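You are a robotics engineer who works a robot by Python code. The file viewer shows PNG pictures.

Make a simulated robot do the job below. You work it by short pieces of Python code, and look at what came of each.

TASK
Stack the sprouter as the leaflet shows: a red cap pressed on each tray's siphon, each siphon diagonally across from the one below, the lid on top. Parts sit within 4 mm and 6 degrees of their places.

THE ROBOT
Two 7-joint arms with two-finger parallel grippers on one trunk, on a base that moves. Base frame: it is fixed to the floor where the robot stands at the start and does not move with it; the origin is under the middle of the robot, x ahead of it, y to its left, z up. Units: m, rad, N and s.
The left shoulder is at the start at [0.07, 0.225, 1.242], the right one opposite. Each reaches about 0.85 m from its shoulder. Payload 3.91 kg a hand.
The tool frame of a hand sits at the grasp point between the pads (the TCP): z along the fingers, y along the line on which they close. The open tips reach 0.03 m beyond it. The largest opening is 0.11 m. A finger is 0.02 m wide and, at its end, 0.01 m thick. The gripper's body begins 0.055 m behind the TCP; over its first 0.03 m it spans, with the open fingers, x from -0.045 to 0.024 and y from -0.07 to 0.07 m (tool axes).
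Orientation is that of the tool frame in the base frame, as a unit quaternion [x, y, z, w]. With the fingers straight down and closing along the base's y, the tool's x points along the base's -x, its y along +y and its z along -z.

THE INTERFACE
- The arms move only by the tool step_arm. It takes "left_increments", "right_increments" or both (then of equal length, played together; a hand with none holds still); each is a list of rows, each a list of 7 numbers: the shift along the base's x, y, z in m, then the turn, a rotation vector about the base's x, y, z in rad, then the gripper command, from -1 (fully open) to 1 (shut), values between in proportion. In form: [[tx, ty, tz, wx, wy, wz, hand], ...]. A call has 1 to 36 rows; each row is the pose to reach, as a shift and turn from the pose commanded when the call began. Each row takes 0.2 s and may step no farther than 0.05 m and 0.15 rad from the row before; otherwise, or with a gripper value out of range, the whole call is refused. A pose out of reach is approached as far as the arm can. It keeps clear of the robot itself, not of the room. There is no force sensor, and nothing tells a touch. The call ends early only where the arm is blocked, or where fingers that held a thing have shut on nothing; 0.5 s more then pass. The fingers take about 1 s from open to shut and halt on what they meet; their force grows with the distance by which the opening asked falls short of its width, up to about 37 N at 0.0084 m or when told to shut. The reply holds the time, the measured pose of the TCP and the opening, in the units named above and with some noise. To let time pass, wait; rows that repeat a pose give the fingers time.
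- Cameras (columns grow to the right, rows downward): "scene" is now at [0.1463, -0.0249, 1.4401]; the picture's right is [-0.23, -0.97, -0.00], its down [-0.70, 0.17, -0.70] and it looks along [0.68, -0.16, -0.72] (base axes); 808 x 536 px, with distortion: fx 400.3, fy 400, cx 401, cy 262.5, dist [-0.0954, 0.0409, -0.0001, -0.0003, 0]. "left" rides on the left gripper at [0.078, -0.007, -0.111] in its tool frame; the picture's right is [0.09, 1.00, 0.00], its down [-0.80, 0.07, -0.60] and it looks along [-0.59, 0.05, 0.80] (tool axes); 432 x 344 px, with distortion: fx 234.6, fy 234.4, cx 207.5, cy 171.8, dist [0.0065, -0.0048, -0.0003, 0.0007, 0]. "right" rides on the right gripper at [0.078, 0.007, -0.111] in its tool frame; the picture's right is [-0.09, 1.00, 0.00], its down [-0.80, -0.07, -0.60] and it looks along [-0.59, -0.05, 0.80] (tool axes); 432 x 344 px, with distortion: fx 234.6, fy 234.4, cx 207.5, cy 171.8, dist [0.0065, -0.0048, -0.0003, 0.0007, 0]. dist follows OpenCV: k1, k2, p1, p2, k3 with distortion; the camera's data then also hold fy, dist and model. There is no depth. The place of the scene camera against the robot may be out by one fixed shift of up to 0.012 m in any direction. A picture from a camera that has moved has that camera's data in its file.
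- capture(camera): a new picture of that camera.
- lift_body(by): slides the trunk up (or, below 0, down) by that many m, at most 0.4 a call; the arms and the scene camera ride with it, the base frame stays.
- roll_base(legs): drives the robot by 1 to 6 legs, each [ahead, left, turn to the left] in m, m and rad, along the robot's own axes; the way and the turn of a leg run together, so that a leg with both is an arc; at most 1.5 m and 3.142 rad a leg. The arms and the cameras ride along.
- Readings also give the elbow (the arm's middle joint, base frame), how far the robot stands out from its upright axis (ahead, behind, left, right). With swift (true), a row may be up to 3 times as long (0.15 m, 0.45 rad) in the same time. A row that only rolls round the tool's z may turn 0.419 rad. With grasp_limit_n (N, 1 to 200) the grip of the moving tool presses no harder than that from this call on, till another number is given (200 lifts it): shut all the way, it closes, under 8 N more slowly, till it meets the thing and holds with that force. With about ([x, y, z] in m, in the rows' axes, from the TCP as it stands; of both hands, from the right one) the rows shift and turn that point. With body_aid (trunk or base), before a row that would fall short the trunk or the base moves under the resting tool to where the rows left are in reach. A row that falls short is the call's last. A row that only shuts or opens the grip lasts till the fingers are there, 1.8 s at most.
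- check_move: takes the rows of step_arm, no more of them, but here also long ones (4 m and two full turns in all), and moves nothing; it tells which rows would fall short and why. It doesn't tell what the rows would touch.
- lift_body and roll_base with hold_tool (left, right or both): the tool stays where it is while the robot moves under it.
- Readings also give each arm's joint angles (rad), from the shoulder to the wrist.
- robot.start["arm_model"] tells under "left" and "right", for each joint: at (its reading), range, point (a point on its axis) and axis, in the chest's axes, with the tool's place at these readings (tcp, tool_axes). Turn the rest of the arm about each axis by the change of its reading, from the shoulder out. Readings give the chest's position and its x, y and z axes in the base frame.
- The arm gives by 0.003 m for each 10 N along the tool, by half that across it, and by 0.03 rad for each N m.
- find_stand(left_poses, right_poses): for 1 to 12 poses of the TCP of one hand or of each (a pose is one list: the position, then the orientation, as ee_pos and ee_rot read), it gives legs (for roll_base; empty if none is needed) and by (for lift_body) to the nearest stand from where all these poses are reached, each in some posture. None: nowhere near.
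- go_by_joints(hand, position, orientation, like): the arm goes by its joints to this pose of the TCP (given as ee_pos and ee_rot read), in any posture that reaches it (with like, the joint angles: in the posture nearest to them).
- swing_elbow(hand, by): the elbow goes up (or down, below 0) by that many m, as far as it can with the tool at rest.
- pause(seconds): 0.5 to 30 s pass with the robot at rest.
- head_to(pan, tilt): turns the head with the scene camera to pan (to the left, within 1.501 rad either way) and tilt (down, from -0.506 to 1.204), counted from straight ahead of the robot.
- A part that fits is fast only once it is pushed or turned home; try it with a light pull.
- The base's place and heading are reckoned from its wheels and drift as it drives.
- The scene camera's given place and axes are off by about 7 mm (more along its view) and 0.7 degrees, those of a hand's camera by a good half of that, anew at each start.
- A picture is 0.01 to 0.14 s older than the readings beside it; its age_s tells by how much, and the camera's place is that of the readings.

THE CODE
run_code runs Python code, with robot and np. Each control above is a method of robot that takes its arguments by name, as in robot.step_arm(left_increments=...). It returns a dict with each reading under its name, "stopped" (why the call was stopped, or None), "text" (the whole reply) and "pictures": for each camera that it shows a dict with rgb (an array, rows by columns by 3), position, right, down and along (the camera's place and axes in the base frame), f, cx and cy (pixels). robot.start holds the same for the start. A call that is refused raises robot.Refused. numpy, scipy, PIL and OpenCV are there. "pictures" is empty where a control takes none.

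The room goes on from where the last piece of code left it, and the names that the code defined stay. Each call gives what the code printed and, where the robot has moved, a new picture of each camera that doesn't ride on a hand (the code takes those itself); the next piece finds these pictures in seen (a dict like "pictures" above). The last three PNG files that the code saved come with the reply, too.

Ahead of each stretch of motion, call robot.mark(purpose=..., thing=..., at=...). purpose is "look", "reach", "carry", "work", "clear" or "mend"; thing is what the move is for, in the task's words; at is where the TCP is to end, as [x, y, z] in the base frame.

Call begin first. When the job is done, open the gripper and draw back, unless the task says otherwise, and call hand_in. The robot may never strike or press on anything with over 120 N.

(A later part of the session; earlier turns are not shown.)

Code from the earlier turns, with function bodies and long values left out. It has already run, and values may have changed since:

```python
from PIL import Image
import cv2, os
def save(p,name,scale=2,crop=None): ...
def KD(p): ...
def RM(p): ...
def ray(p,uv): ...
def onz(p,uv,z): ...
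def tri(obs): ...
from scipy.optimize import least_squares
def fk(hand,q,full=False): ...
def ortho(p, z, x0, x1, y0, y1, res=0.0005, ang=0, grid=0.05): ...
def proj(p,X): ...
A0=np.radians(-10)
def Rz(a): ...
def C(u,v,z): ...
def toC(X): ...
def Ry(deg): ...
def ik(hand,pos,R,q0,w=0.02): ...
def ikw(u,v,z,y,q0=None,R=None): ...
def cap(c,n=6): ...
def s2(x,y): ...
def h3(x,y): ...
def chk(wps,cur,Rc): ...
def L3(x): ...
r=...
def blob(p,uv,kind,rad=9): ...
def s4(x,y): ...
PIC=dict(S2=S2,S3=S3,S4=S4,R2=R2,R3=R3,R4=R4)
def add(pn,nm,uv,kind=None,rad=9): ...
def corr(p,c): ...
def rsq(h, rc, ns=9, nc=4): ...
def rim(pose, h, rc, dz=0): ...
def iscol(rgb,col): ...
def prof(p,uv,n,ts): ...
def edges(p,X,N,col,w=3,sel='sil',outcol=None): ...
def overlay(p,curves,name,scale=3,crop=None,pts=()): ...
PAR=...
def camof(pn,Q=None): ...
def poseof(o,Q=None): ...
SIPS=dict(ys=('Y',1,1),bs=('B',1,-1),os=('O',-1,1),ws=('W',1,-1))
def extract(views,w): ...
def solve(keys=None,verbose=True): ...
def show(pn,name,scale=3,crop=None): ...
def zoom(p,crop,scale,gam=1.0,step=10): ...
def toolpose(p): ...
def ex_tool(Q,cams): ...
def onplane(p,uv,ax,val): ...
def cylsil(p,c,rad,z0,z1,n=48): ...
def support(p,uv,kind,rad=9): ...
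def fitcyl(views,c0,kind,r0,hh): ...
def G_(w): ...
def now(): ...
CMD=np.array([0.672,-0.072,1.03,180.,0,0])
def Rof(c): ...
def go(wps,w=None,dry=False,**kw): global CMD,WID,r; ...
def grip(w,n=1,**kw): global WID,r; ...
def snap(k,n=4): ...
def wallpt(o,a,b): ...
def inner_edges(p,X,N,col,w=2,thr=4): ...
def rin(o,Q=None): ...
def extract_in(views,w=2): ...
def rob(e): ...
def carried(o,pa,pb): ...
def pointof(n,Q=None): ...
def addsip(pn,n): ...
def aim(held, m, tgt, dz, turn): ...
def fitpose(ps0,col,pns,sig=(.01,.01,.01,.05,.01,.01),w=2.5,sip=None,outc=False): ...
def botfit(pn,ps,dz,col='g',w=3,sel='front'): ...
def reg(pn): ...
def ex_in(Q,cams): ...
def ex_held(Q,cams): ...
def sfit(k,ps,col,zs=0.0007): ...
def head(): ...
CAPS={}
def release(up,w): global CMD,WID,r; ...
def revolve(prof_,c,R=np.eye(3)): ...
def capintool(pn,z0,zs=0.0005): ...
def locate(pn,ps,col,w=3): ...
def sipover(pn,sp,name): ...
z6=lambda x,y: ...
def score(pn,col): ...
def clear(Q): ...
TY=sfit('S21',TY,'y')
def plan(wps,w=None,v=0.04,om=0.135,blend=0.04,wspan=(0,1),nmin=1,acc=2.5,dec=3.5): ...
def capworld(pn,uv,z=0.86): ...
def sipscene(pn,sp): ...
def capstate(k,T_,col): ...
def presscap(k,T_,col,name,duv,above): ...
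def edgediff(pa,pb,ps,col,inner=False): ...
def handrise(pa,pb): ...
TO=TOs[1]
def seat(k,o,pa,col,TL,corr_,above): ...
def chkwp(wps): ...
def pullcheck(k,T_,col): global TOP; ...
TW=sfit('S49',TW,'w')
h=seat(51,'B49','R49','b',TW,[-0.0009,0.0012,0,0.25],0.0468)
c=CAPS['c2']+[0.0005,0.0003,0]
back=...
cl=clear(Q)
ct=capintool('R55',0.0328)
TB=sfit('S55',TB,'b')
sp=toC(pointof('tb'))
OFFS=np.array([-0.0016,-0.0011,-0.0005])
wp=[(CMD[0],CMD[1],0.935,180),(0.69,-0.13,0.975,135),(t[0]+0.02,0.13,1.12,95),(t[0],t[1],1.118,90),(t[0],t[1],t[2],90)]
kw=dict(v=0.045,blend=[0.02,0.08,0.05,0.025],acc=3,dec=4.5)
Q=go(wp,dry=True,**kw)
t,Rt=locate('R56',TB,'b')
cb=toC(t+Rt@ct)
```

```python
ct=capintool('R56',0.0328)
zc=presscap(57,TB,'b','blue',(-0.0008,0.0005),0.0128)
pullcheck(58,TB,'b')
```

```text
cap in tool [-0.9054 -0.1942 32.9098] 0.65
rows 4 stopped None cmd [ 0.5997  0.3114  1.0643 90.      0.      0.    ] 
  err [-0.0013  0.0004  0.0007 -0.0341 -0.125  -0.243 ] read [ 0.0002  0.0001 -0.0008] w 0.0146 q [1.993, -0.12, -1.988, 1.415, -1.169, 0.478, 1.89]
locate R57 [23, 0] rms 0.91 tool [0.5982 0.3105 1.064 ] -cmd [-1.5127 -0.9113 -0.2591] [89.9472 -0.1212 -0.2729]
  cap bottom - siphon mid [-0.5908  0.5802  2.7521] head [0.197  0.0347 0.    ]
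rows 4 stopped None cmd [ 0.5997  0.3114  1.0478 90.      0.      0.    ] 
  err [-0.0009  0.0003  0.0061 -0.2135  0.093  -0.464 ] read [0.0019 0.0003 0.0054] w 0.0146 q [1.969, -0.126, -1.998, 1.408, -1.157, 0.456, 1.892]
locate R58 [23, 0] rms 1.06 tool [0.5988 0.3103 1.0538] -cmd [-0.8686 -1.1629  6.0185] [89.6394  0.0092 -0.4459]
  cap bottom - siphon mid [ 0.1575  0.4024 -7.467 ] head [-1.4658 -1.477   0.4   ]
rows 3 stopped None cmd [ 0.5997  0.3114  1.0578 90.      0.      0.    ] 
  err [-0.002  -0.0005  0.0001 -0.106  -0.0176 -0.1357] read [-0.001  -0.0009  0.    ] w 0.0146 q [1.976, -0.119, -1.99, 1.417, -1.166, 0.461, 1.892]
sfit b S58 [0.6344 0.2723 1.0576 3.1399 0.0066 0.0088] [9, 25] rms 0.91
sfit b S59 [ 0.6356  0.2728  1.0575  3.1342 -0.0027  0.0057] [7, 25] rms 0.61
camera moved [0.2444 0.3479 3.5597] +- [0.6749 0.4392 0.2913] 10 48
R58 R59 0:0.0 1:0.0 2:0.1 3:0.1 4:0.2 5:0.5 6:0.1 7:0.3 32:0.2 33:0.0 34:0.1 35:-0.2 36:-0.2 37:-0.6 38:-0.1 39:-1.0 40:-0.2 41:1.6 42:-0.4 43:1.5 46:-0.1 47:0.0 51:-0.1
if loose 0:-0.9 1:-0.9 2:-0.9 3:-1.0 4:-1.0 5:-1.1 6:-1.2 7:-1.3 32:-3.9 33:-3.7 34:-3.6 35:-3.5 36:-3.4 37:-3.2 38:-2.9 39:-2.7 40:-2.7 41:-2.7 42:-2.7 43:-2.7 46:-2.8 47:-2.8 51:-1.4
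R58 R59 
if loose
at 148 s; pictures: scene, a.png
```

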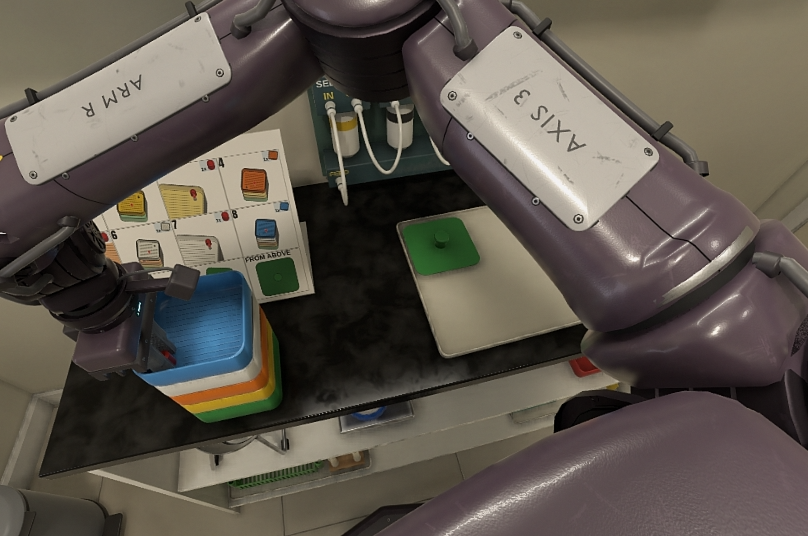

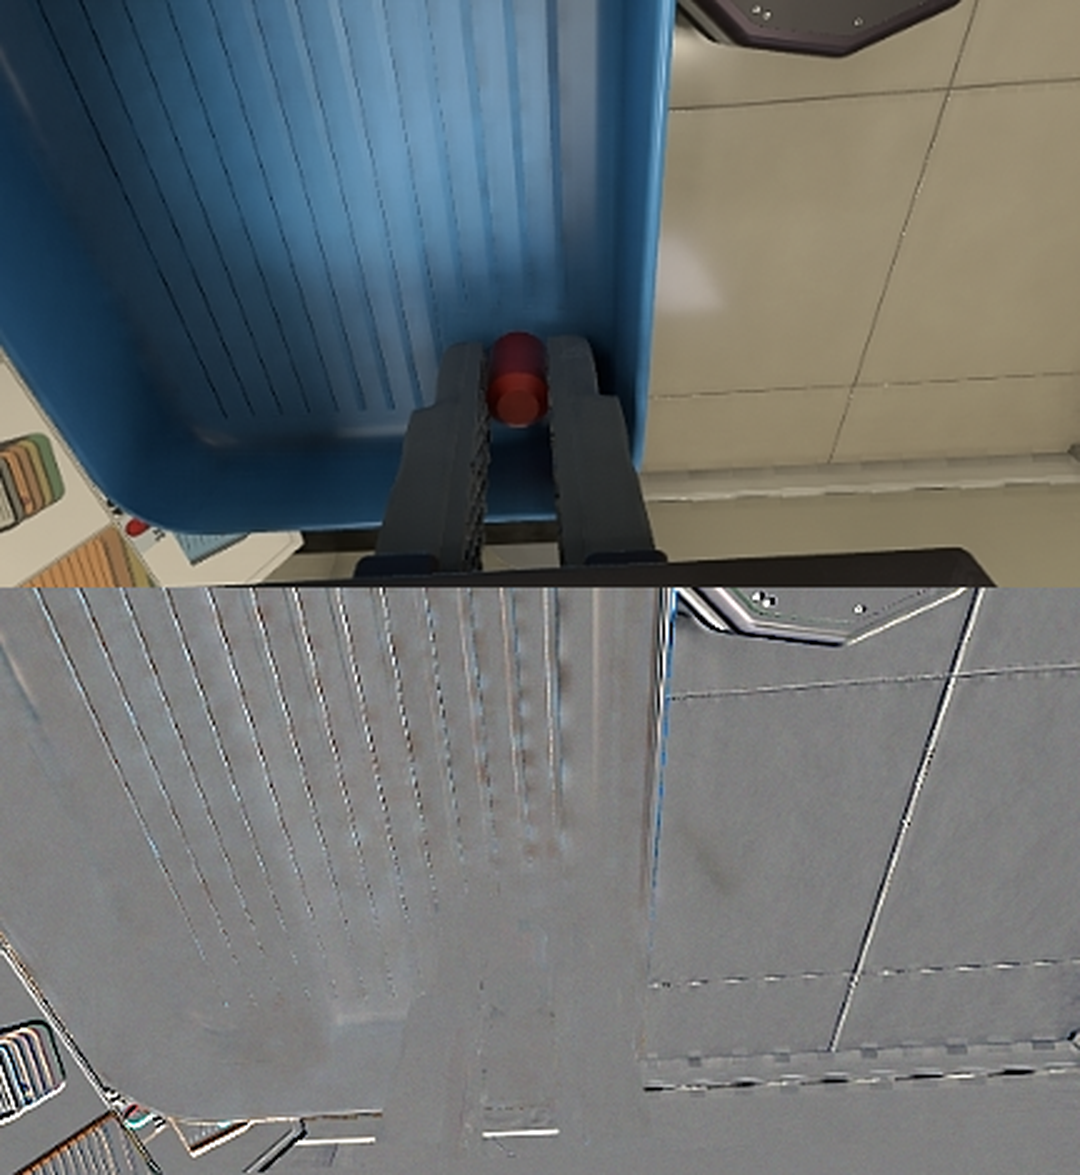

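```python
def lidfit(pns,x0,sig=(.01,.01,.01,.1,.01,.01),w=3):
    x=np.array(x0,float)
    for ww in(w,1.5):
        ob=[(camof(pn),edges(camof(pn),*rim(x[:4],x[4],x[5]),'g',ww)) for pn in pns]
        f=lambda y:np.concatenate([(y-x0)/sig]+[rob(np.sum((proj(p,rim(y[:4],y[4],y[5])[0][E[:,0].astype(int)])-E[:,1:3])*E[:,3:5],1)/0.3) for p,E in ob])
        s=least_squares(f,x,x_scale=1e-3);x=s.x
    print('lid',x,[len(o[1]) for o in ob],np.std(s.fun).round(2));return x
LID=lidfit(['R2','R3','S47','S53','S55','R47'],[0.8263,-0.1338,0.868,0,0.067,0.021])
print('knob r',np.linalg.norm(np.diff(onz(camof('R2'),[h3(756,586),h3(826,590)],0.8903),axis=0))/2)
robot.mark(purpose="clear",thing="the blue tray's red cap",at=L3(C(CMD[0],CMD[1],1.054)))
go([(CMD[0]+0.0002,CMD[1],1.0538,90)],v=0.015)
grip(0.022)
g=LID[:3]+[0.0015,0,0];ya=np.degrees(LID[3])
wp=[(CMD[0],CMD[1],1.118,90),(0.625,0.15,1.11,70),(0.74,g[1],0.95,ya),(g[0],g[1],0.925,ya)]
back=[(g[0],g[1],0.897,ya),(g[0]-0.003,g[1],0.92,ya),(0.74,g[1],0.95,ya+10),(0.645,0.06,1.115,75),(0.638,0.273,1.113,89.3),(0.638,0.273,1.08,89.3)]
assert chkwp(wp+back)
kw=dict(v=0.042,blend=[0.025,0.05,0.05],acc=3)
Q=go(wp,dry=True,**kw);cl=clear(Q);print(Q[:8,:3]);assert cl['cam']>0.05 and cl['body']>0.015 and cl['axis']>0.06
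robot.mark(purpose="reach",thing="the lid",at=L3(C(g[0],g[1],0.897)))
go(wp,w=0.045,wspan=(0.3,0.5),**kw)
snap(60);save(PIC['R60'],'a.png',3);save(PIC['S60'],'b.png',6,(110,250,300,430))
TB=sfit('S60',TB,'b');print((TB[:3]-TW[:3])*1000)
L60=lidfit(['R60'],LID,sig=(.005,.005,.0005,.02,1e-5,1e-5));print((now()[:3]-L60[:3])*1000)
```

```text
lid [ 0.8258 -0.1338  0.8677  0.0079  0.0664  0.02  ] [22, 22, 26, 26, 26, 5] 0.64
knob r 0.014603727487894031
rows 1 stopped None cmd [ 0.5999  0.3114  1.0538 90.      0.      0.    ] 
  err [-0.0015  0.0007  0.0006 -0.1076 -0.1638 -0.1354] read [-0.0004  0.0006  0.0008] w 0.0146 q [1.969, -0.122, -1.993, 1.41, -1.162, 0.457, 1.888]
grip None 0.0219 err [ 0.0003 -0.0005  0.0012 -0.0017 -0.1288 -0.2357]
every row is in reach
19 every row is in reach
{'cam': np.float64(0.153), 'body': np.float64(0.026), 'axis': np.float64(0.076)}
[[0.5999 0.3114 1.0671]
 [0.5999 0.3114 1.0938]
 [0.6038 0.286  1.1167]
 [0.61   0.2465 1.1148]
 [0.6161 0.207  1.1128]
 [0.6233 0.1679 1.1087]
 [0.6334 0.1309 1.0978]
 [0.6455 0.0994 1.0815]]
rows 19 stopped None cmd [ 0.8273 -0.1338  0.925   0.4541  0.      0.    ] 
  err [-0.0003 -0.0009  0.0017  0.1141  0.021  -0.0181] read [ 0.0011 -0.0005  0.0005] w 0.0443 q [1.691, 0.93, -2.155, 1.319, -1.11, 0.187, 2.314]
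sfit b S60 [ 0.6364  0.2732  1.0545  3.1262 -0.006   0.0058] [27, 25] rms 0.82
[-1.1549  0.9567 37.761 ]
lid [ 0.8278 -0.1338  0.8699  0.0097  0.0665  0.02  ] [32] 0.94
[-0.7608 -0.9187 56.7942]
at 154 s; pictures: scene, a.png, b.png
```

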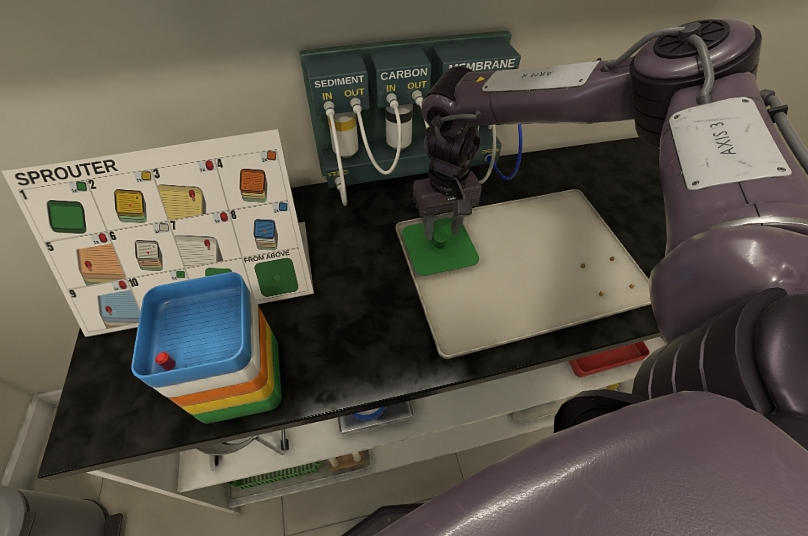

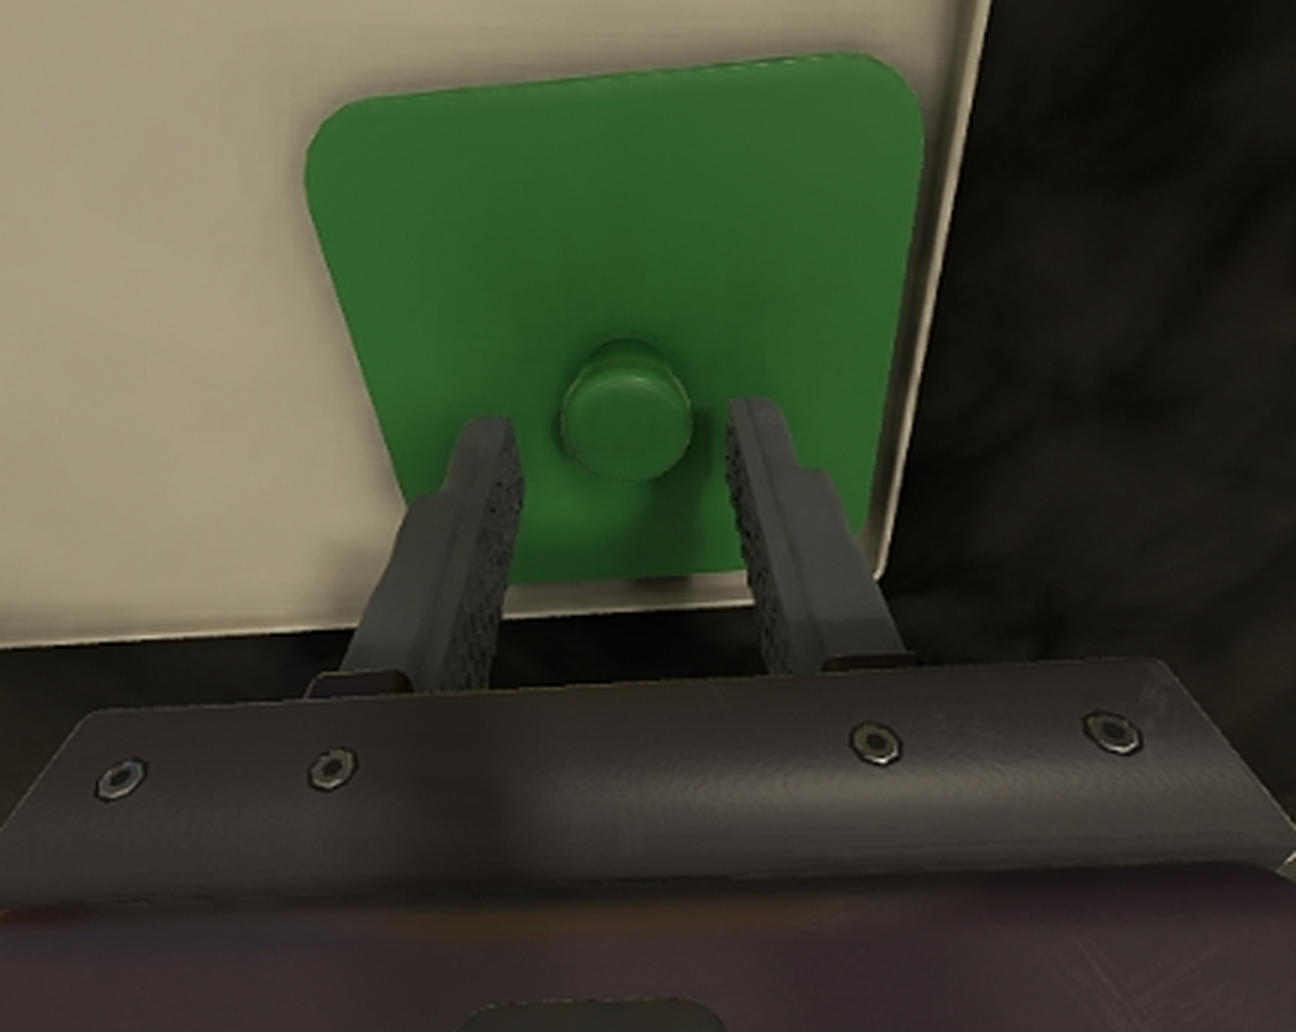

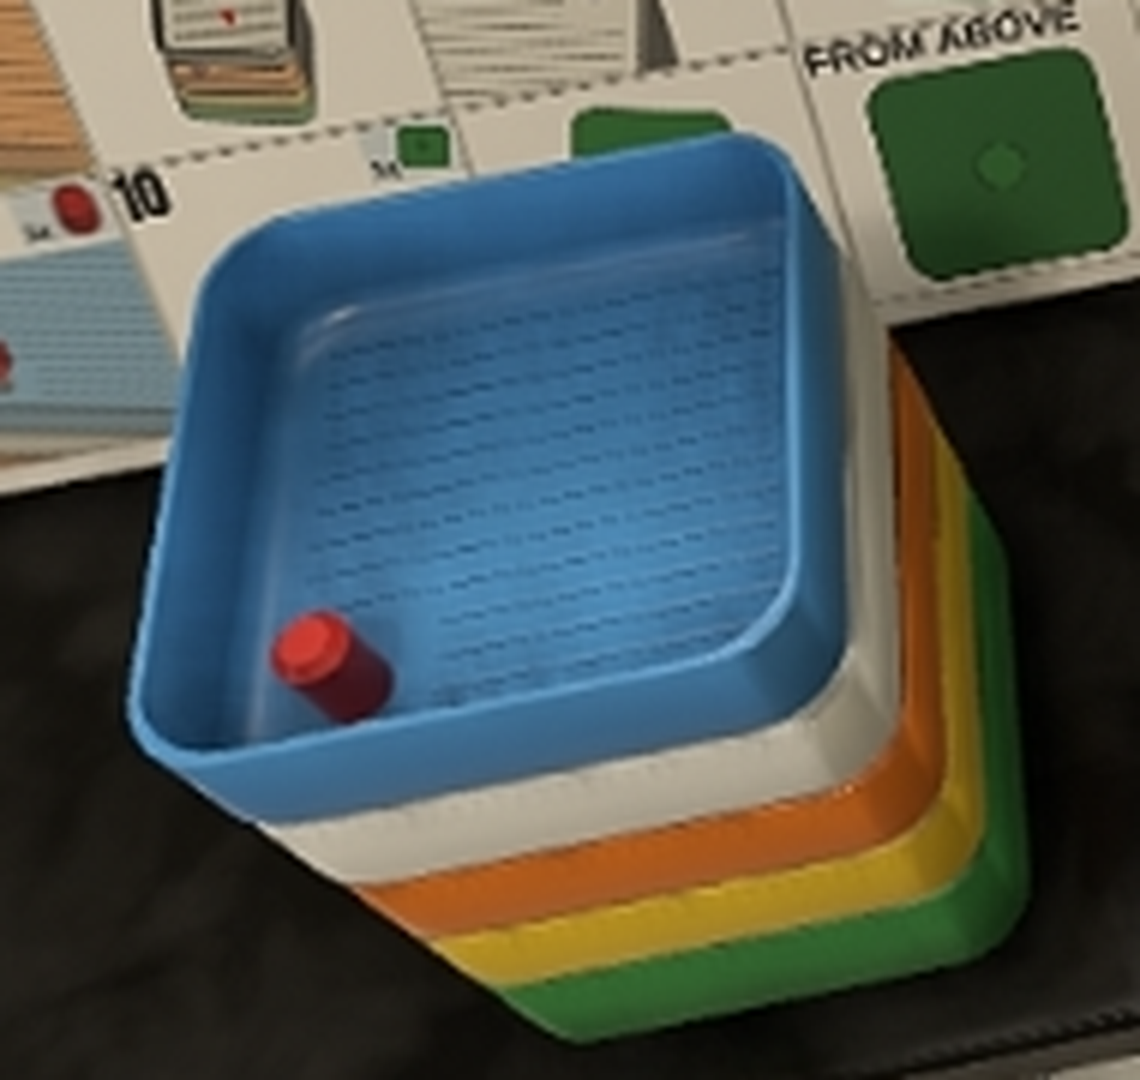

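```python
go([(CMD[0]+0.0005,CMD[1]+0.0008,0.897,CMD[3])],v=0.025)
grip(0.0);assert 0.02<r['right_gripper_width']<0.034
snap(61);save(PIC['R61'],'c.png',2)
L61=lidfit(['R61'],LID,sig=(.005,.005,.002,.02,1e-5,1e-5));m=now();print((m[:3]-L61[:3])*1000)
TB=sfit('S61',TB,'b')
PAR['L61']=L61[:4]
T=aim(L61,m+[0,0,0,0,0,0],TB,0.0125,0)
dy=np.radians(T[3]+90-m[3]);T=np.r_[TB[:3]+[0,0,0.0125]+Rz(dy)@(m[:3]-L61[:3]),m[3]+np.degrees(dy)];print(T);T[:3]-=[-0.0011,-0.0011,-0.0004]
wp=[(CMD[0]-0.003,CMD[1],0.92,CMD[3]),(0.74,CMD[1],0.95,10),(0.645,0.06,1.115,75),(T[0],T[1],1.113,T[3]),T]
kw=dict(v=0.04,blend=[0.012,0.05,0.06,0.02],acc=4,dec=4.5)
Q=go(wp,dry=True,**kw);cl=clear(Q);print(Q[:3,:3]-CMD[:3],Q[-8:,:4]);assert cl['cam']>0.05 and cl['body']>0.015 and cl['axis']>0.06
robot.mark(purpose="carry",thing="the lid",at=L3(C(T[0],T[1],T[2]-0.0095)))
go(wp,**kw)
snap(62);save(PIC['R62'],'a.png',3)
hp=carried('L61','R61','R62');print(hp,(hp[:3]-TB[:3])*1000)
h=lidfit(['S62'],np.r_[hp[:4],LID[4:]],sig=(.005,.005,.0005,.02,1e-5,1e-5));print((h[:3]-TB[:3])*1000,np.degrees(h[3]-TB[3]))
h2=lidfit(['R62'],np.r_[hp[:4],LID[4:]],sig=(.005,.005,.002,.02,1e-5,1e-5));print((h2[:3]-TB[:3])*1000,np.degrees(h2[3]-TB[3]));h0=head()
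overlay(camof('S62'),[rim(h[:4],*h[4:])[0],rim(TB,*PAR['shape'])[0]],'b.png',6,(100,240,300,430))
```

```text
rows 3 stopped None cmd [ 0.8278 -0.133   0.897   0.4541  0.      0.    ] 
  err [-0.0002 -0.0002  0.0004  0.2319  0.0093  0.0495] read [ 0.0008 -0.0004  0.    ] w 0.0443 q [1.618, 0.901, -2.15, 1.272, -1.052, 0.18, 2.313]
grip None 0.0284 err [-0.0004 -0.0002 -0.0002  0.2202 -0.0317  0.1427]
lid [ 0.8281 -0.1333  0.8689  0.0101  0.0664  0.02  ] [32] 0.55
[-0.7708  0.1133 27.8668]
sfit b S61 [ 0.6364  0.2732  1.0545  3.1278 -0.0068  0.0055] [27, 25] rms 0.71
[ 0.6362  0.2725  1.0949 89.3044]
20 every row is in reach
{'cam': np.float64(0.153), 'body': np.float64(0.024), 'axis': np.float64(0.073)}
[[-0.0013  0.      0.0096]
 [-0.0109  0.      0.0255]
 [-0.0382  0.      0.0355]] [[ 0.6458  0.0841  1.1117 75.6464]
 [ 0.6428  0.1227  1.1144 79.198 ]
 [ 0.6414  0.1615  1.114  81.7979]
 [ 0.64    0.2003  1.1137 84.3977]
 [ 0.6387  0.2348  1.1134 86.7087]
 [ 0.6378  0.2607  1.1128 88.4409]
 [ 0.6373  0.2736  1.1039 89.3044]
 [ 0.6373  0.2736  1.0953 89.3044]]
rows 20 stopped None cmd [ 0.6373  0.2736  1.0953 89.3044  0.      0.    ] 
  err [-0.0013  0.0007 -0.0014 -0.0409  0.0931  0.2036] read [ 0.0007 -0.     -0.0001] w 0.0284 q [2.079, 0.007, -2.026, 1.478, -1.162, 0.545, 1.826]
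[0.6361 0.2752 1.066  1.5563 0.0041 0.004 ] [-0.2625  1.9435 11.5121]
lid [0.6361 0.2744 1.0661 1.5477 0.0664 0.02  ] [17] 0.43
[-0.2786  1.2081 11.6083] -90.53348684964965
lid [0.636  0.2752 1.066  1.5534 0.0664 0.02  ] [27] 0.73
[-0.3524  1.983  11.4701] -90.20688424303748
at 160 s; pictures: scene, c.png, a.png, b.png
```

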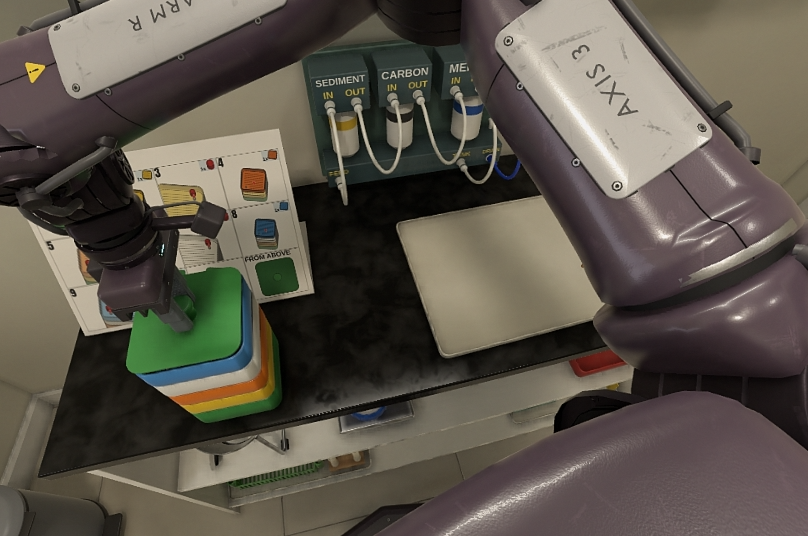

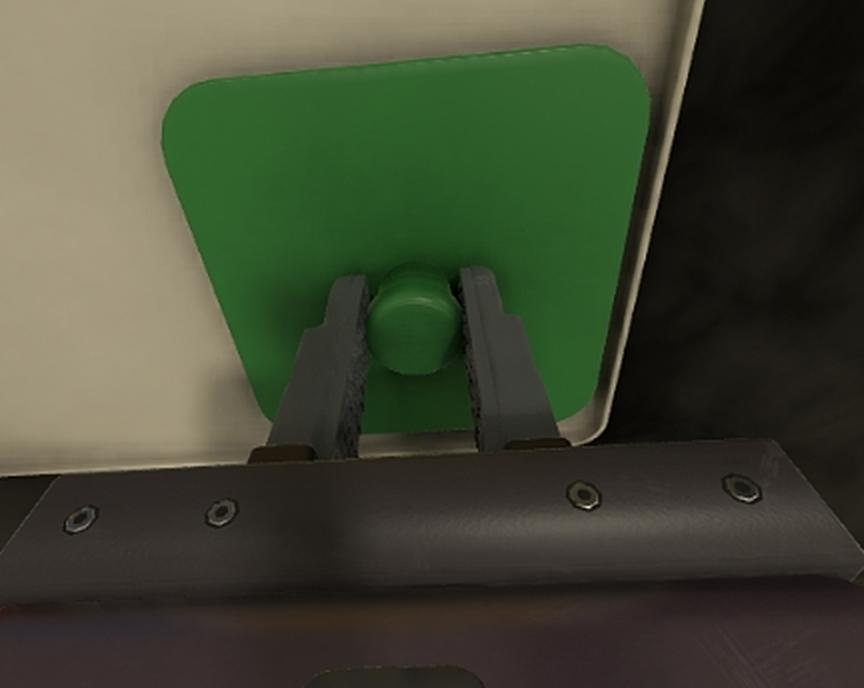

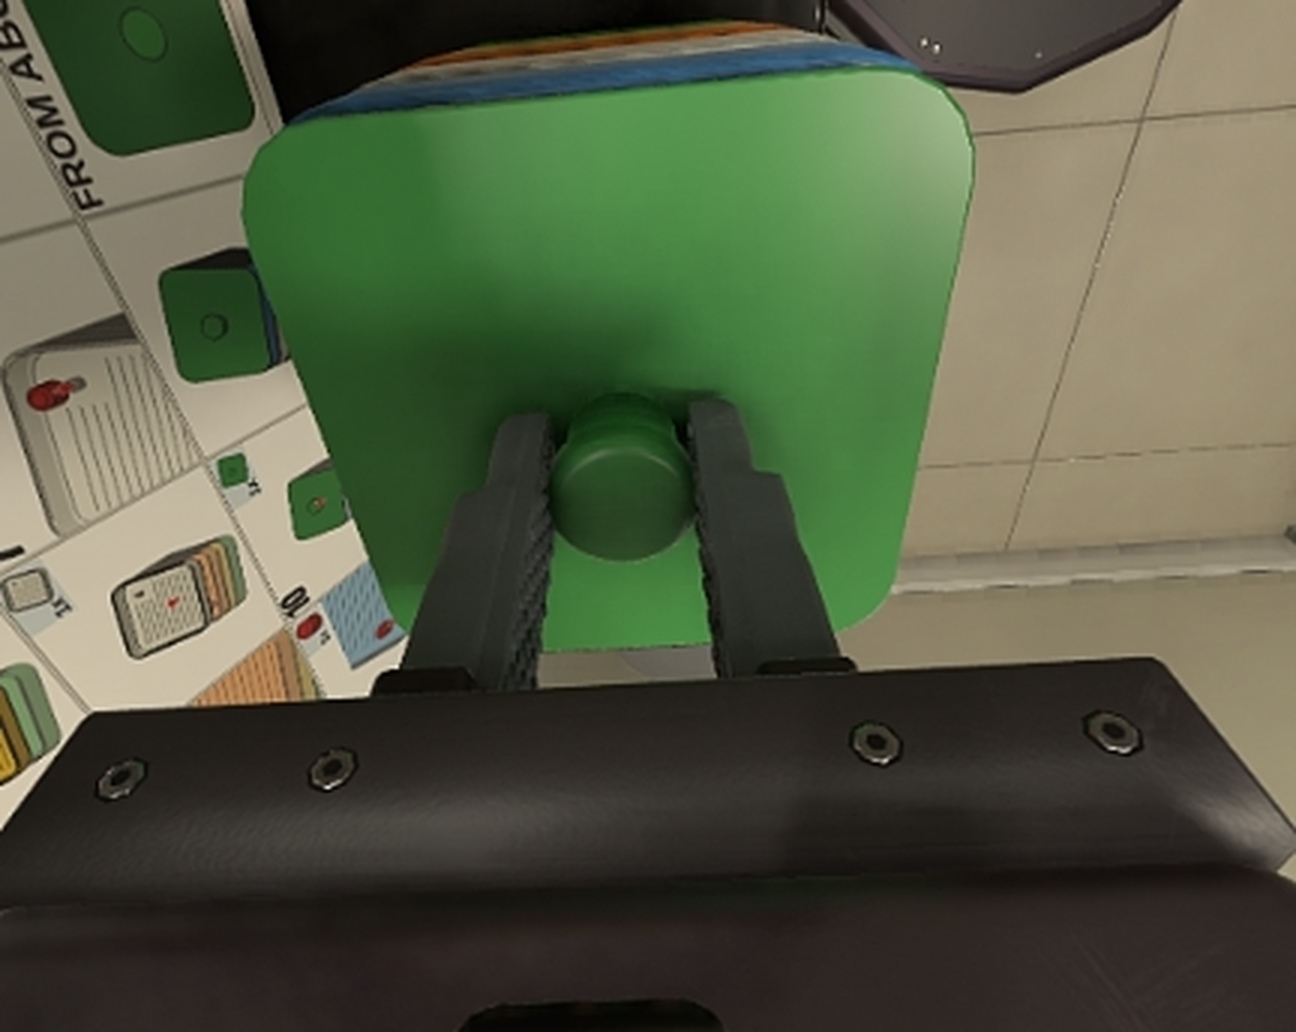

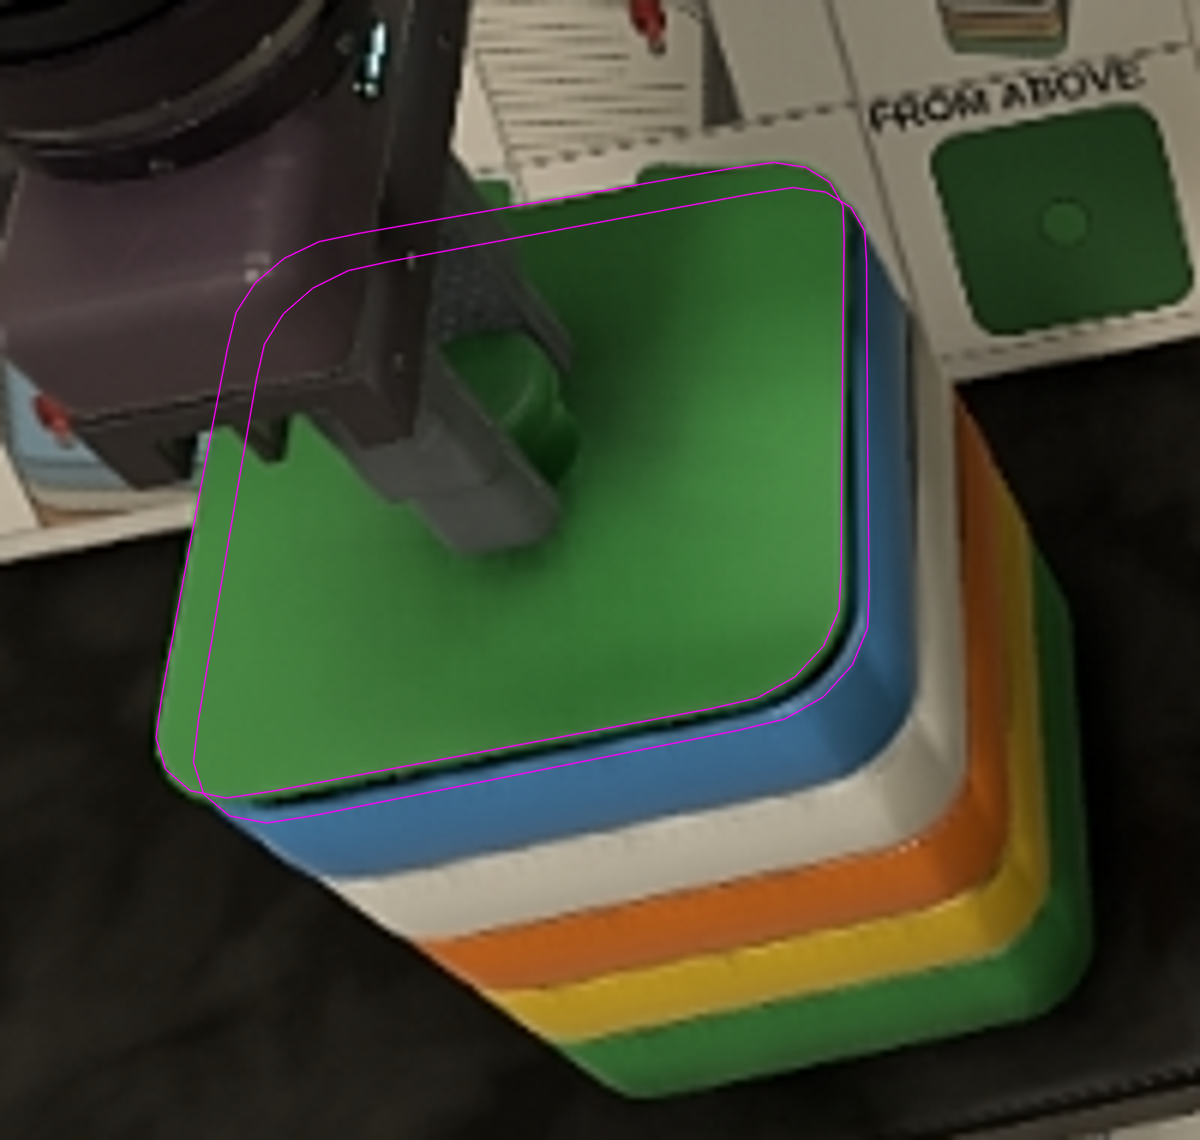

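```python
def lidstate(k):
    snap(k);hp=carried('L61','R61','R%d'%k)
    h=lidfit(['S%d'%k],np.r_[hp[:4],LID[4:]],sig=(.005,.005,.0005,.02,1e-5,1e-5));d=(h[:3]-TB[:3])*1000;print(d,np.degrees(h[3]-TB[3]),'head',(head()-h0)*1000);return d
c=CMD[:4]+[0.0002,-0.0013,0,0.3]
go([c+[0,0,-0.001,0],c+[0,0,-0.0072,0]],v=0.005,blend=0.0005)
d=lidstate(63);assert d[2]<6.2
robot.mark(purpose="work",thing="press the lid down on the top tray",at=L3(C(CMD[0],CMD[1],CMD[2]-0.002)))
go([CMD[:4]+[0,0,-0.008,0]],v=0.008)
d=lidstate(64);save(PIC['S64'],'b.png',6,(100,240,300,430));save(PIC['R64'],'a.png',2.5)
```

```text
rows 4 stopped None cmd [ 0.6375  0.2723  1.0881 89.6044  0.      0.    ] 
  err [-0.0016 -0.0006 -0.0006  0.1336 -0.0942 -0.0043] read [-0.0009 -0.0009  0.0004] w 0.0284 q [2.068, 0.014, -2.032, 1.491, -1.155, 0.527, 1.822]
lid [0.6355 0.272  1.0597 1.561  0.0664 0.02  ] [15] 0.69
[-0.8457 -1.2627  5.1615] -89.76712270971059 head [-0.1042  0.5909  0.    ]
rows 3 stopped None cmd [ 0.6375  0.2723  1.0801 89.6044  0.      0.    ] 
  err [-0.0025  0.0001  0.0081  0.044   0.0717  0.0016] read [-0.0005  0.0016  0.007 ] w 0.0284 q [2.061, 0.007, -2.033, 1.482, -1.155, 0.525, 1.819]
lid [0.6341 0.2717 1.0603 1.5649 0.0664 0.02  ] [14] 0.66
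[-2.3066 -1.5548  5.7409] -89.54805271656423 head [-1.9002 -0.7412  0.5   ]
at 163 s; pictures: scene, b.png, a.png
```

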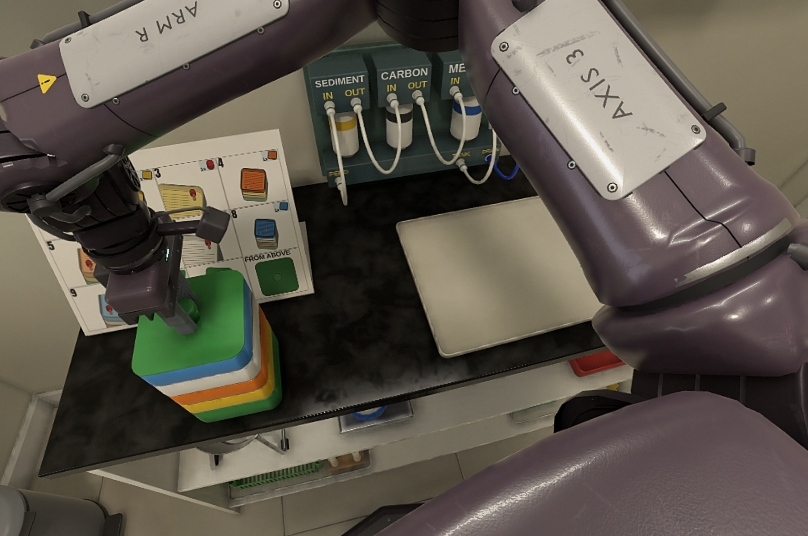

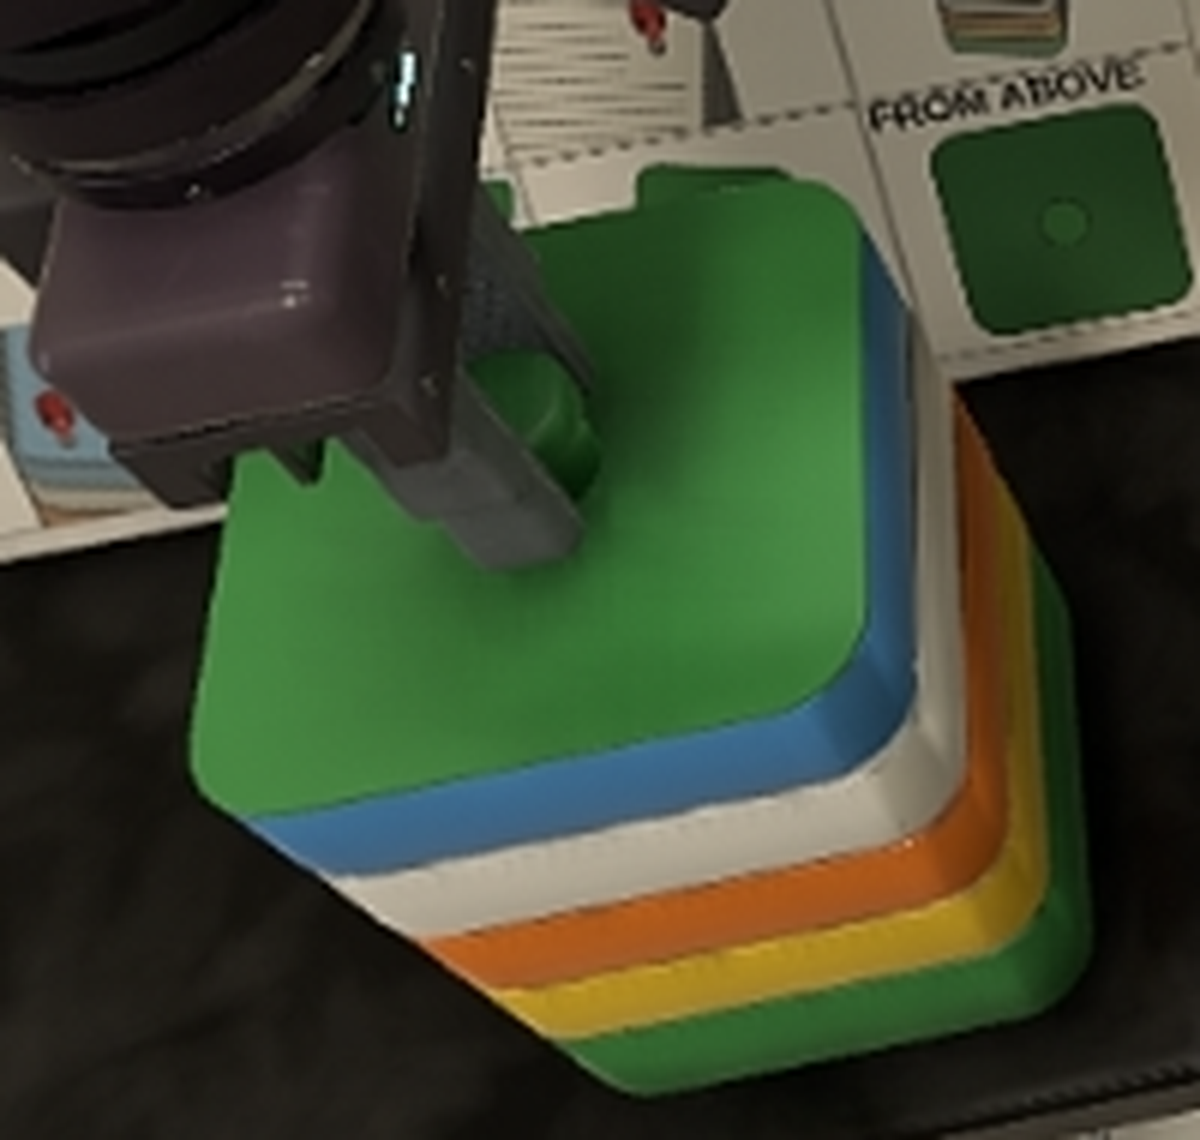

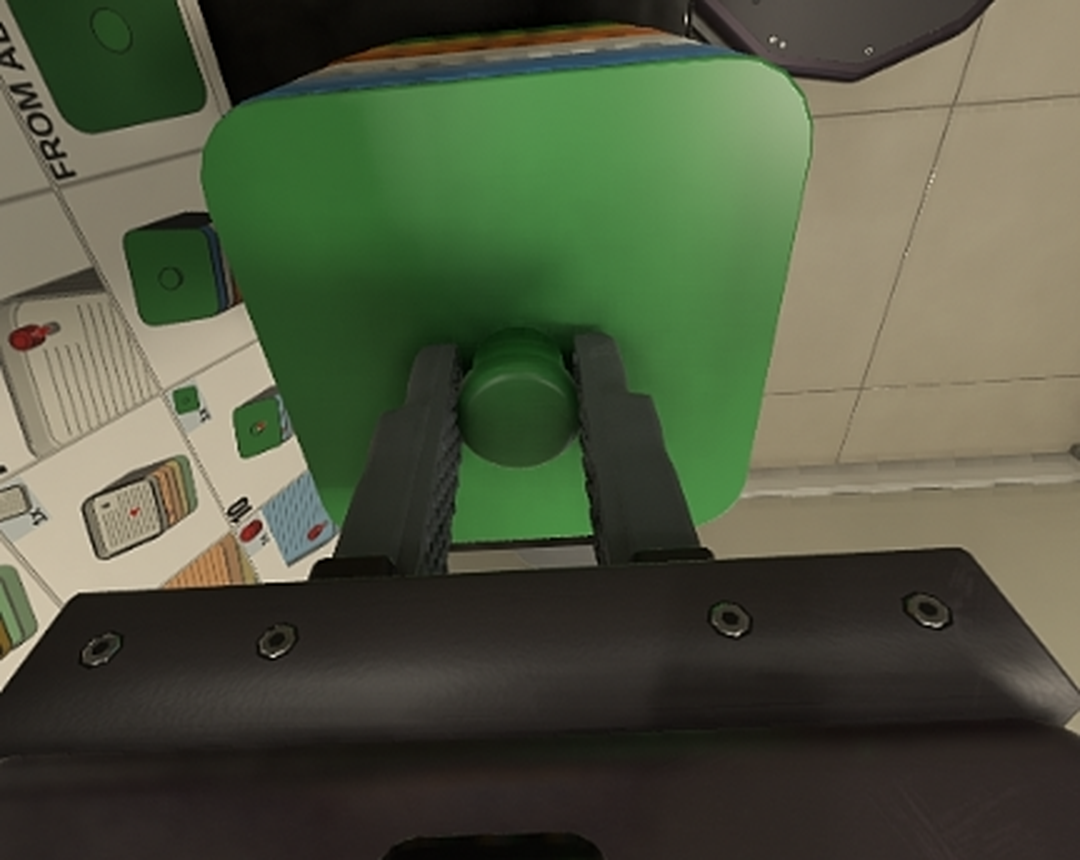

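```python
TOP=TB.copy();TOP[2]+=0.012
handrise('R62','R63');TOP[2]-=0.007;handrise('R63','R64')
def lidfit4(pns,x0,sig):
    x=np.array(x0,float)
    for ww in(2.5,1.5):
        ob=[(camof(pn),edges(camof(pn),*rim(x[:4],x[4],x[5]),'g',ww,sel='all')) for pn in pns]
        f=lambda y:np.concatenate([(y-x0)/sig]+[rob(np.sum((proj(p,rim(y[:4],y[4],y[5])[0][E[:,0].astype(int)])-E[:,1:3])*E[:,3:5],1)/0.3) for p,E in ob])
        s=least_squares(f,x,x_scale=1e-3);x=s.x
    print('lid4',pns,x,[len(o[1]) for o in ob],np.std(s.fun).round(2),(x[:3]-TB[:3])*1000);return x
Ls=lidfit4(['R2','R3','S47','S53','S55','R60'],LID,(.01,.01,.01,.1,.01,.01))
for k in('S62','S63','S64'):
    lidfit4([k],np.r_[0.636,0.273,1.066 if k=='S62' else 1.058,1.557,Ls[4:]],(.01,.01,.01,.1,1e-5,1e-5))
# hand camera against the leaflet: R56 was located on the blue rim
sift=cv2.SIFT_create(contrastThreshold=0.02)
def leafpose(pa,pb):
    p=camof(pa);n=np.array([0.253,0,-0.158]);P0=np.array([0.777,0,0.86]);e1=np.array([0.158,0,0.253])/np.hypot(0.158,0.253)
    s_,v_=np.meshgrid(np.arange(0.29,0,-0.0007),np.arange(0.55,0.13,-0.0007),indexing='ij');X=(P0+s_[...,None]*e1+v_[...,None]*[0,1,0])
    ims=[]
    for k in(pa,pb):
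        uv=proj(camof(k),X.reshape(-1,3)@Rz(A0).T).reshape(s_.shape+(2,)).astype(np.float32);ims.append(cv2.remap(PIC[k]['rgb'],uv[...,0],uv[...,1],cv2.INTER_CUBIC))
    return ims
Image.fromarray(np.vstack([zoom(PIC[k],(120,335,270,400),9,.7) for k in('S61','S64')])).save('a.png')
```

```text
camera moved [ 0.053  -2.0142 -6.7662] +- [0.1388 0.2625 0.1648] 73 78
camera moved [-0.3091  0.0479 -1.0593] +- [0.1186 0.2088 0.1165] 71 79
lid4 ['R2', 'R3', 'S47', 'S53', 'S55', 'R60'] [ 0.826  -0.1338  0.8663  0.0129  0.0674  0.0215] [42, 45, 52, 52, 52, 21] 1.19 [ 189.6161 -407.0192 -188.1946]
lid4 ['S62'] [0.6328 0.2735 1.0677 1.5687 0.0674 0.0215] [41] 1.47 [-3.5753  0.2158 13.1497]
lid4 ['S63'] [0.6376 0.2739 1.0551 1.5635 0.0674 0.0215] [39] 0.83 [1.2837 0.7074 0.6091]
lid4 ['S64'] [0.6377 0.2748 1.0536 1.5645 0.0674 0.0215] [39] 0.82 [ 1.3573  1.5854 -0.8837]
at 163 s; pictures: a.png
```

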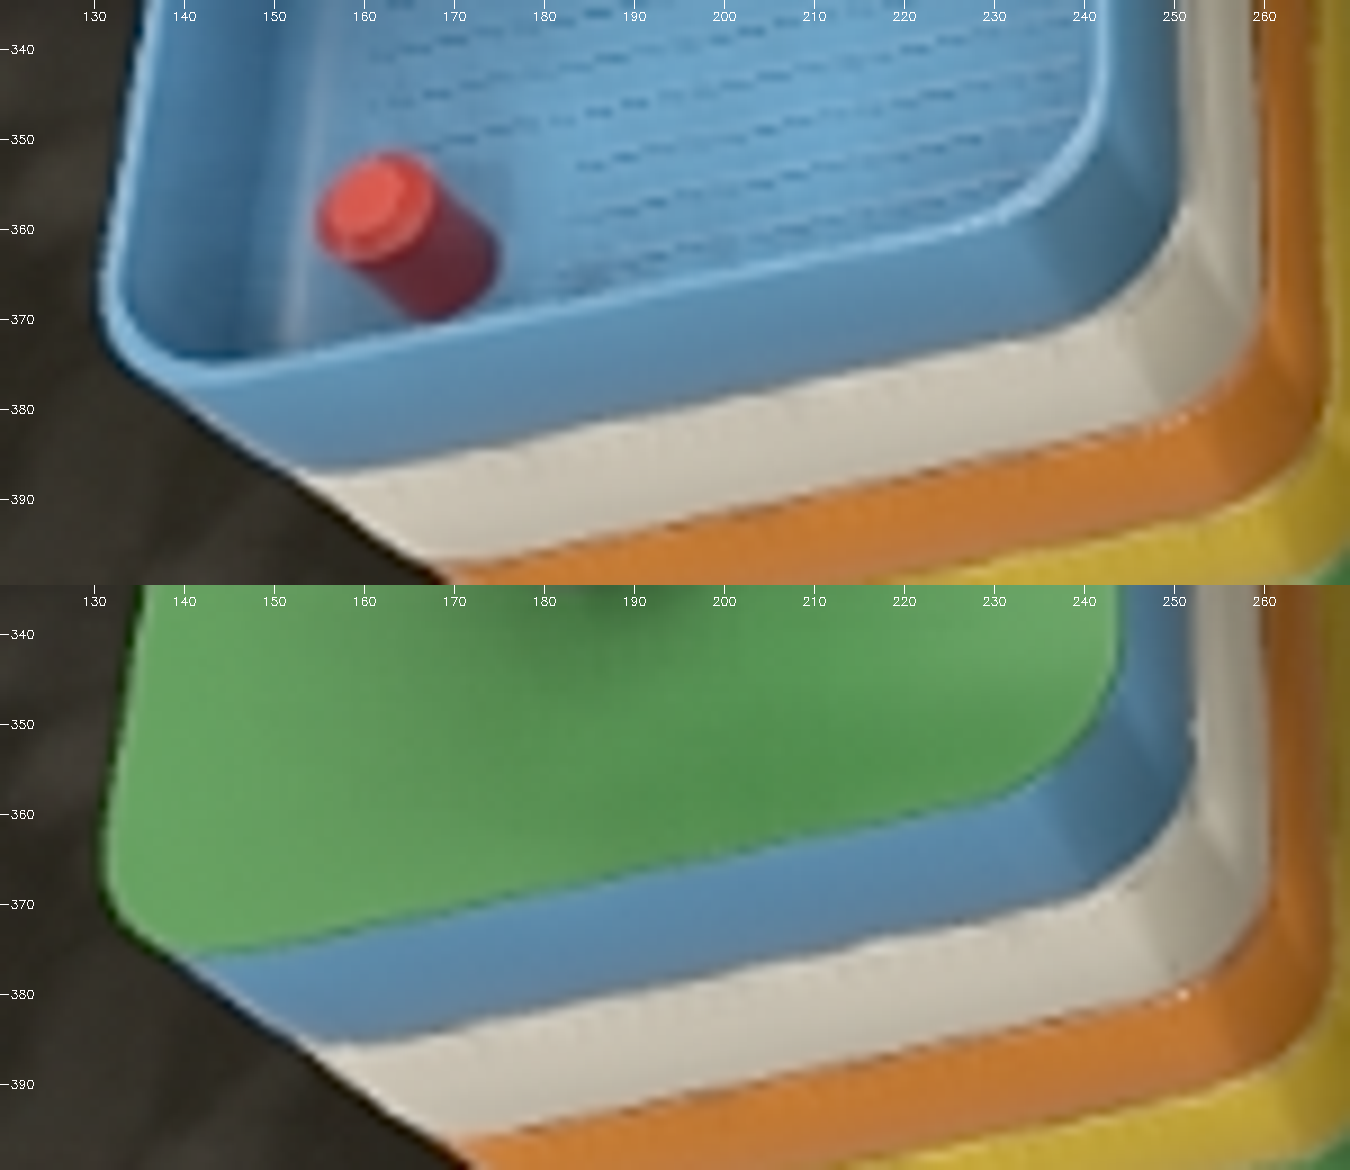

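```python
robot.mark(purpose="clear",thing="the lid",at=L3(C(0.56,-0.03,1.12)))
release(0.0055,0.055)
assert r['right_gripper_width']>0.04
go([(CMD[0],CMD[1],1.135,CMD[3]),(0.56,-0.03,1.12,90)],w=0.11,wspan=(0.3,0.9),v=0.04,blend=0.02,acc=3)
snap(65,6);save(PIC['S65'],'b.png',6,(100,240,300,430))
lidfit(['S65'],np.r_[0.6364,0.273,1.0575,1.557,0.0671,0.0209],sig=(.005,.005,.0003,.02,1e-5,1e-5));print(TB)
lidfit4(['S65'],np.r_[0.636,0.273,1.057,1.557,Ls[4:]],(.01,.01,.01,.1,1e-5,1e-5))
botfit('S65',PAR['G'],-0.0437)
for T_,col in((TY,'y'),(TO,'o'),(TW,'w'),(TB,'b')): botfit('S65',T_,-0.034,col,2)
overlay(camof('S65'),[rim(np.r_[PAR['G'][:2],PAR['G'][2]+0.0381*k,PAR['G'][3]],*PAR['shape'])[0][22:50] for k in range(5)],'c.png',6,(100,240,300,430))
```

```text
release None 0.0553
rows 12 stopped None cmd [ 0.56 -0.03  1.12 90.    0.    0.  ] 
  err [-0.0028  0.0007 -0.     -0.2612 -0.3201  0.1145] read [-0.0012  0.0005  0.001 ] w 0.1099 q [2.405, 1.07, -2.061, 2.515, -1.422, 0.429, 1.726]
lid [0.6357 0.2728 1.0575 1.5602 0.0671 0.0209] [23] 0.38
[ 0.6364  0.2732  1.0545  3.1278 -0.0068  0.0055]
lid4 ['S65'] [0.6392 0.2751 1.0532 1.5623 0.0674 0.0215] [48] 0.96 [ 2.8048  1.8797 -1.3631]
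S65 -0.0437 25:-0.0 26:-0.2 27:0.2 28:-0.2 29:-0.0 30:-0.2 31:-0.0 32:-0.3 33:-0.2 34:-0.3 35:-0.2 36:-0.0 37:-0.2 38:0.0 39:-0.2 40:-0.2 41:-0.3 42:-0.2 43:-0.2 44:-0.3 45:0.0 46:-0.3 47:-0.2
S65 -0.034 0:-0.4 1:-0.4 2:-0.5 3:-0.7 4:-0.8 5:-0.7 6:-0.4 7:-0.5 8:-0.5 38:-0.3 39:-1.2 40:-0.8 41:-1.1 42:-0.8 43:-1.1 44:-0.8 45:-1.1 46:-0.8 47:-1.0 48:-0.3 49:0.4 50:-0.6 51:-0.7
S65 -0.034 25:-1.0 26:-0.4 27:-0.2 28:-0.5 29:-0.4 30:-0.3 31:-0.7 32:-1.0 33:-1.0 34:-0.6 35:-1.7 36:-1.6 37:-1.5 38:-1.1 39:-0.6 40:-1.1 41:-1.0 42:-0.9 43:-1.1 44:-0.8 45:0.5 46:0.2 47:0.2
S65 -0.034 25:-0.3 26:-0.6 27:-0.6 28:-1.1 29:-0.7 30:-1.0 31:-1.0 32:-1.4 33:-1.1 34:-1.7 35:-1.6 36:-1.2 38:-1.8 39:-1.4 40:-1.2 41:-1.2 42:-1.6 43:-1.4 44:-1.3 45:-1.2
S65 -0.034 0:-0.7 1:-0.6 2:-0.8 3:-1.1 4:-1.0 5:-1.3 6:-1.2 7:-1.1 8:-1.1 9:-1.9 10:-2.2 11:-1.8 12:-1.3 14:-1.3 15:-1.2 16:-0.9 17:-0.9 18:-0.9 19:-0.2 20:-2.0 21:-1.7 51:-1.2
at 167 s; pictures: scene, b.png, c.png
```

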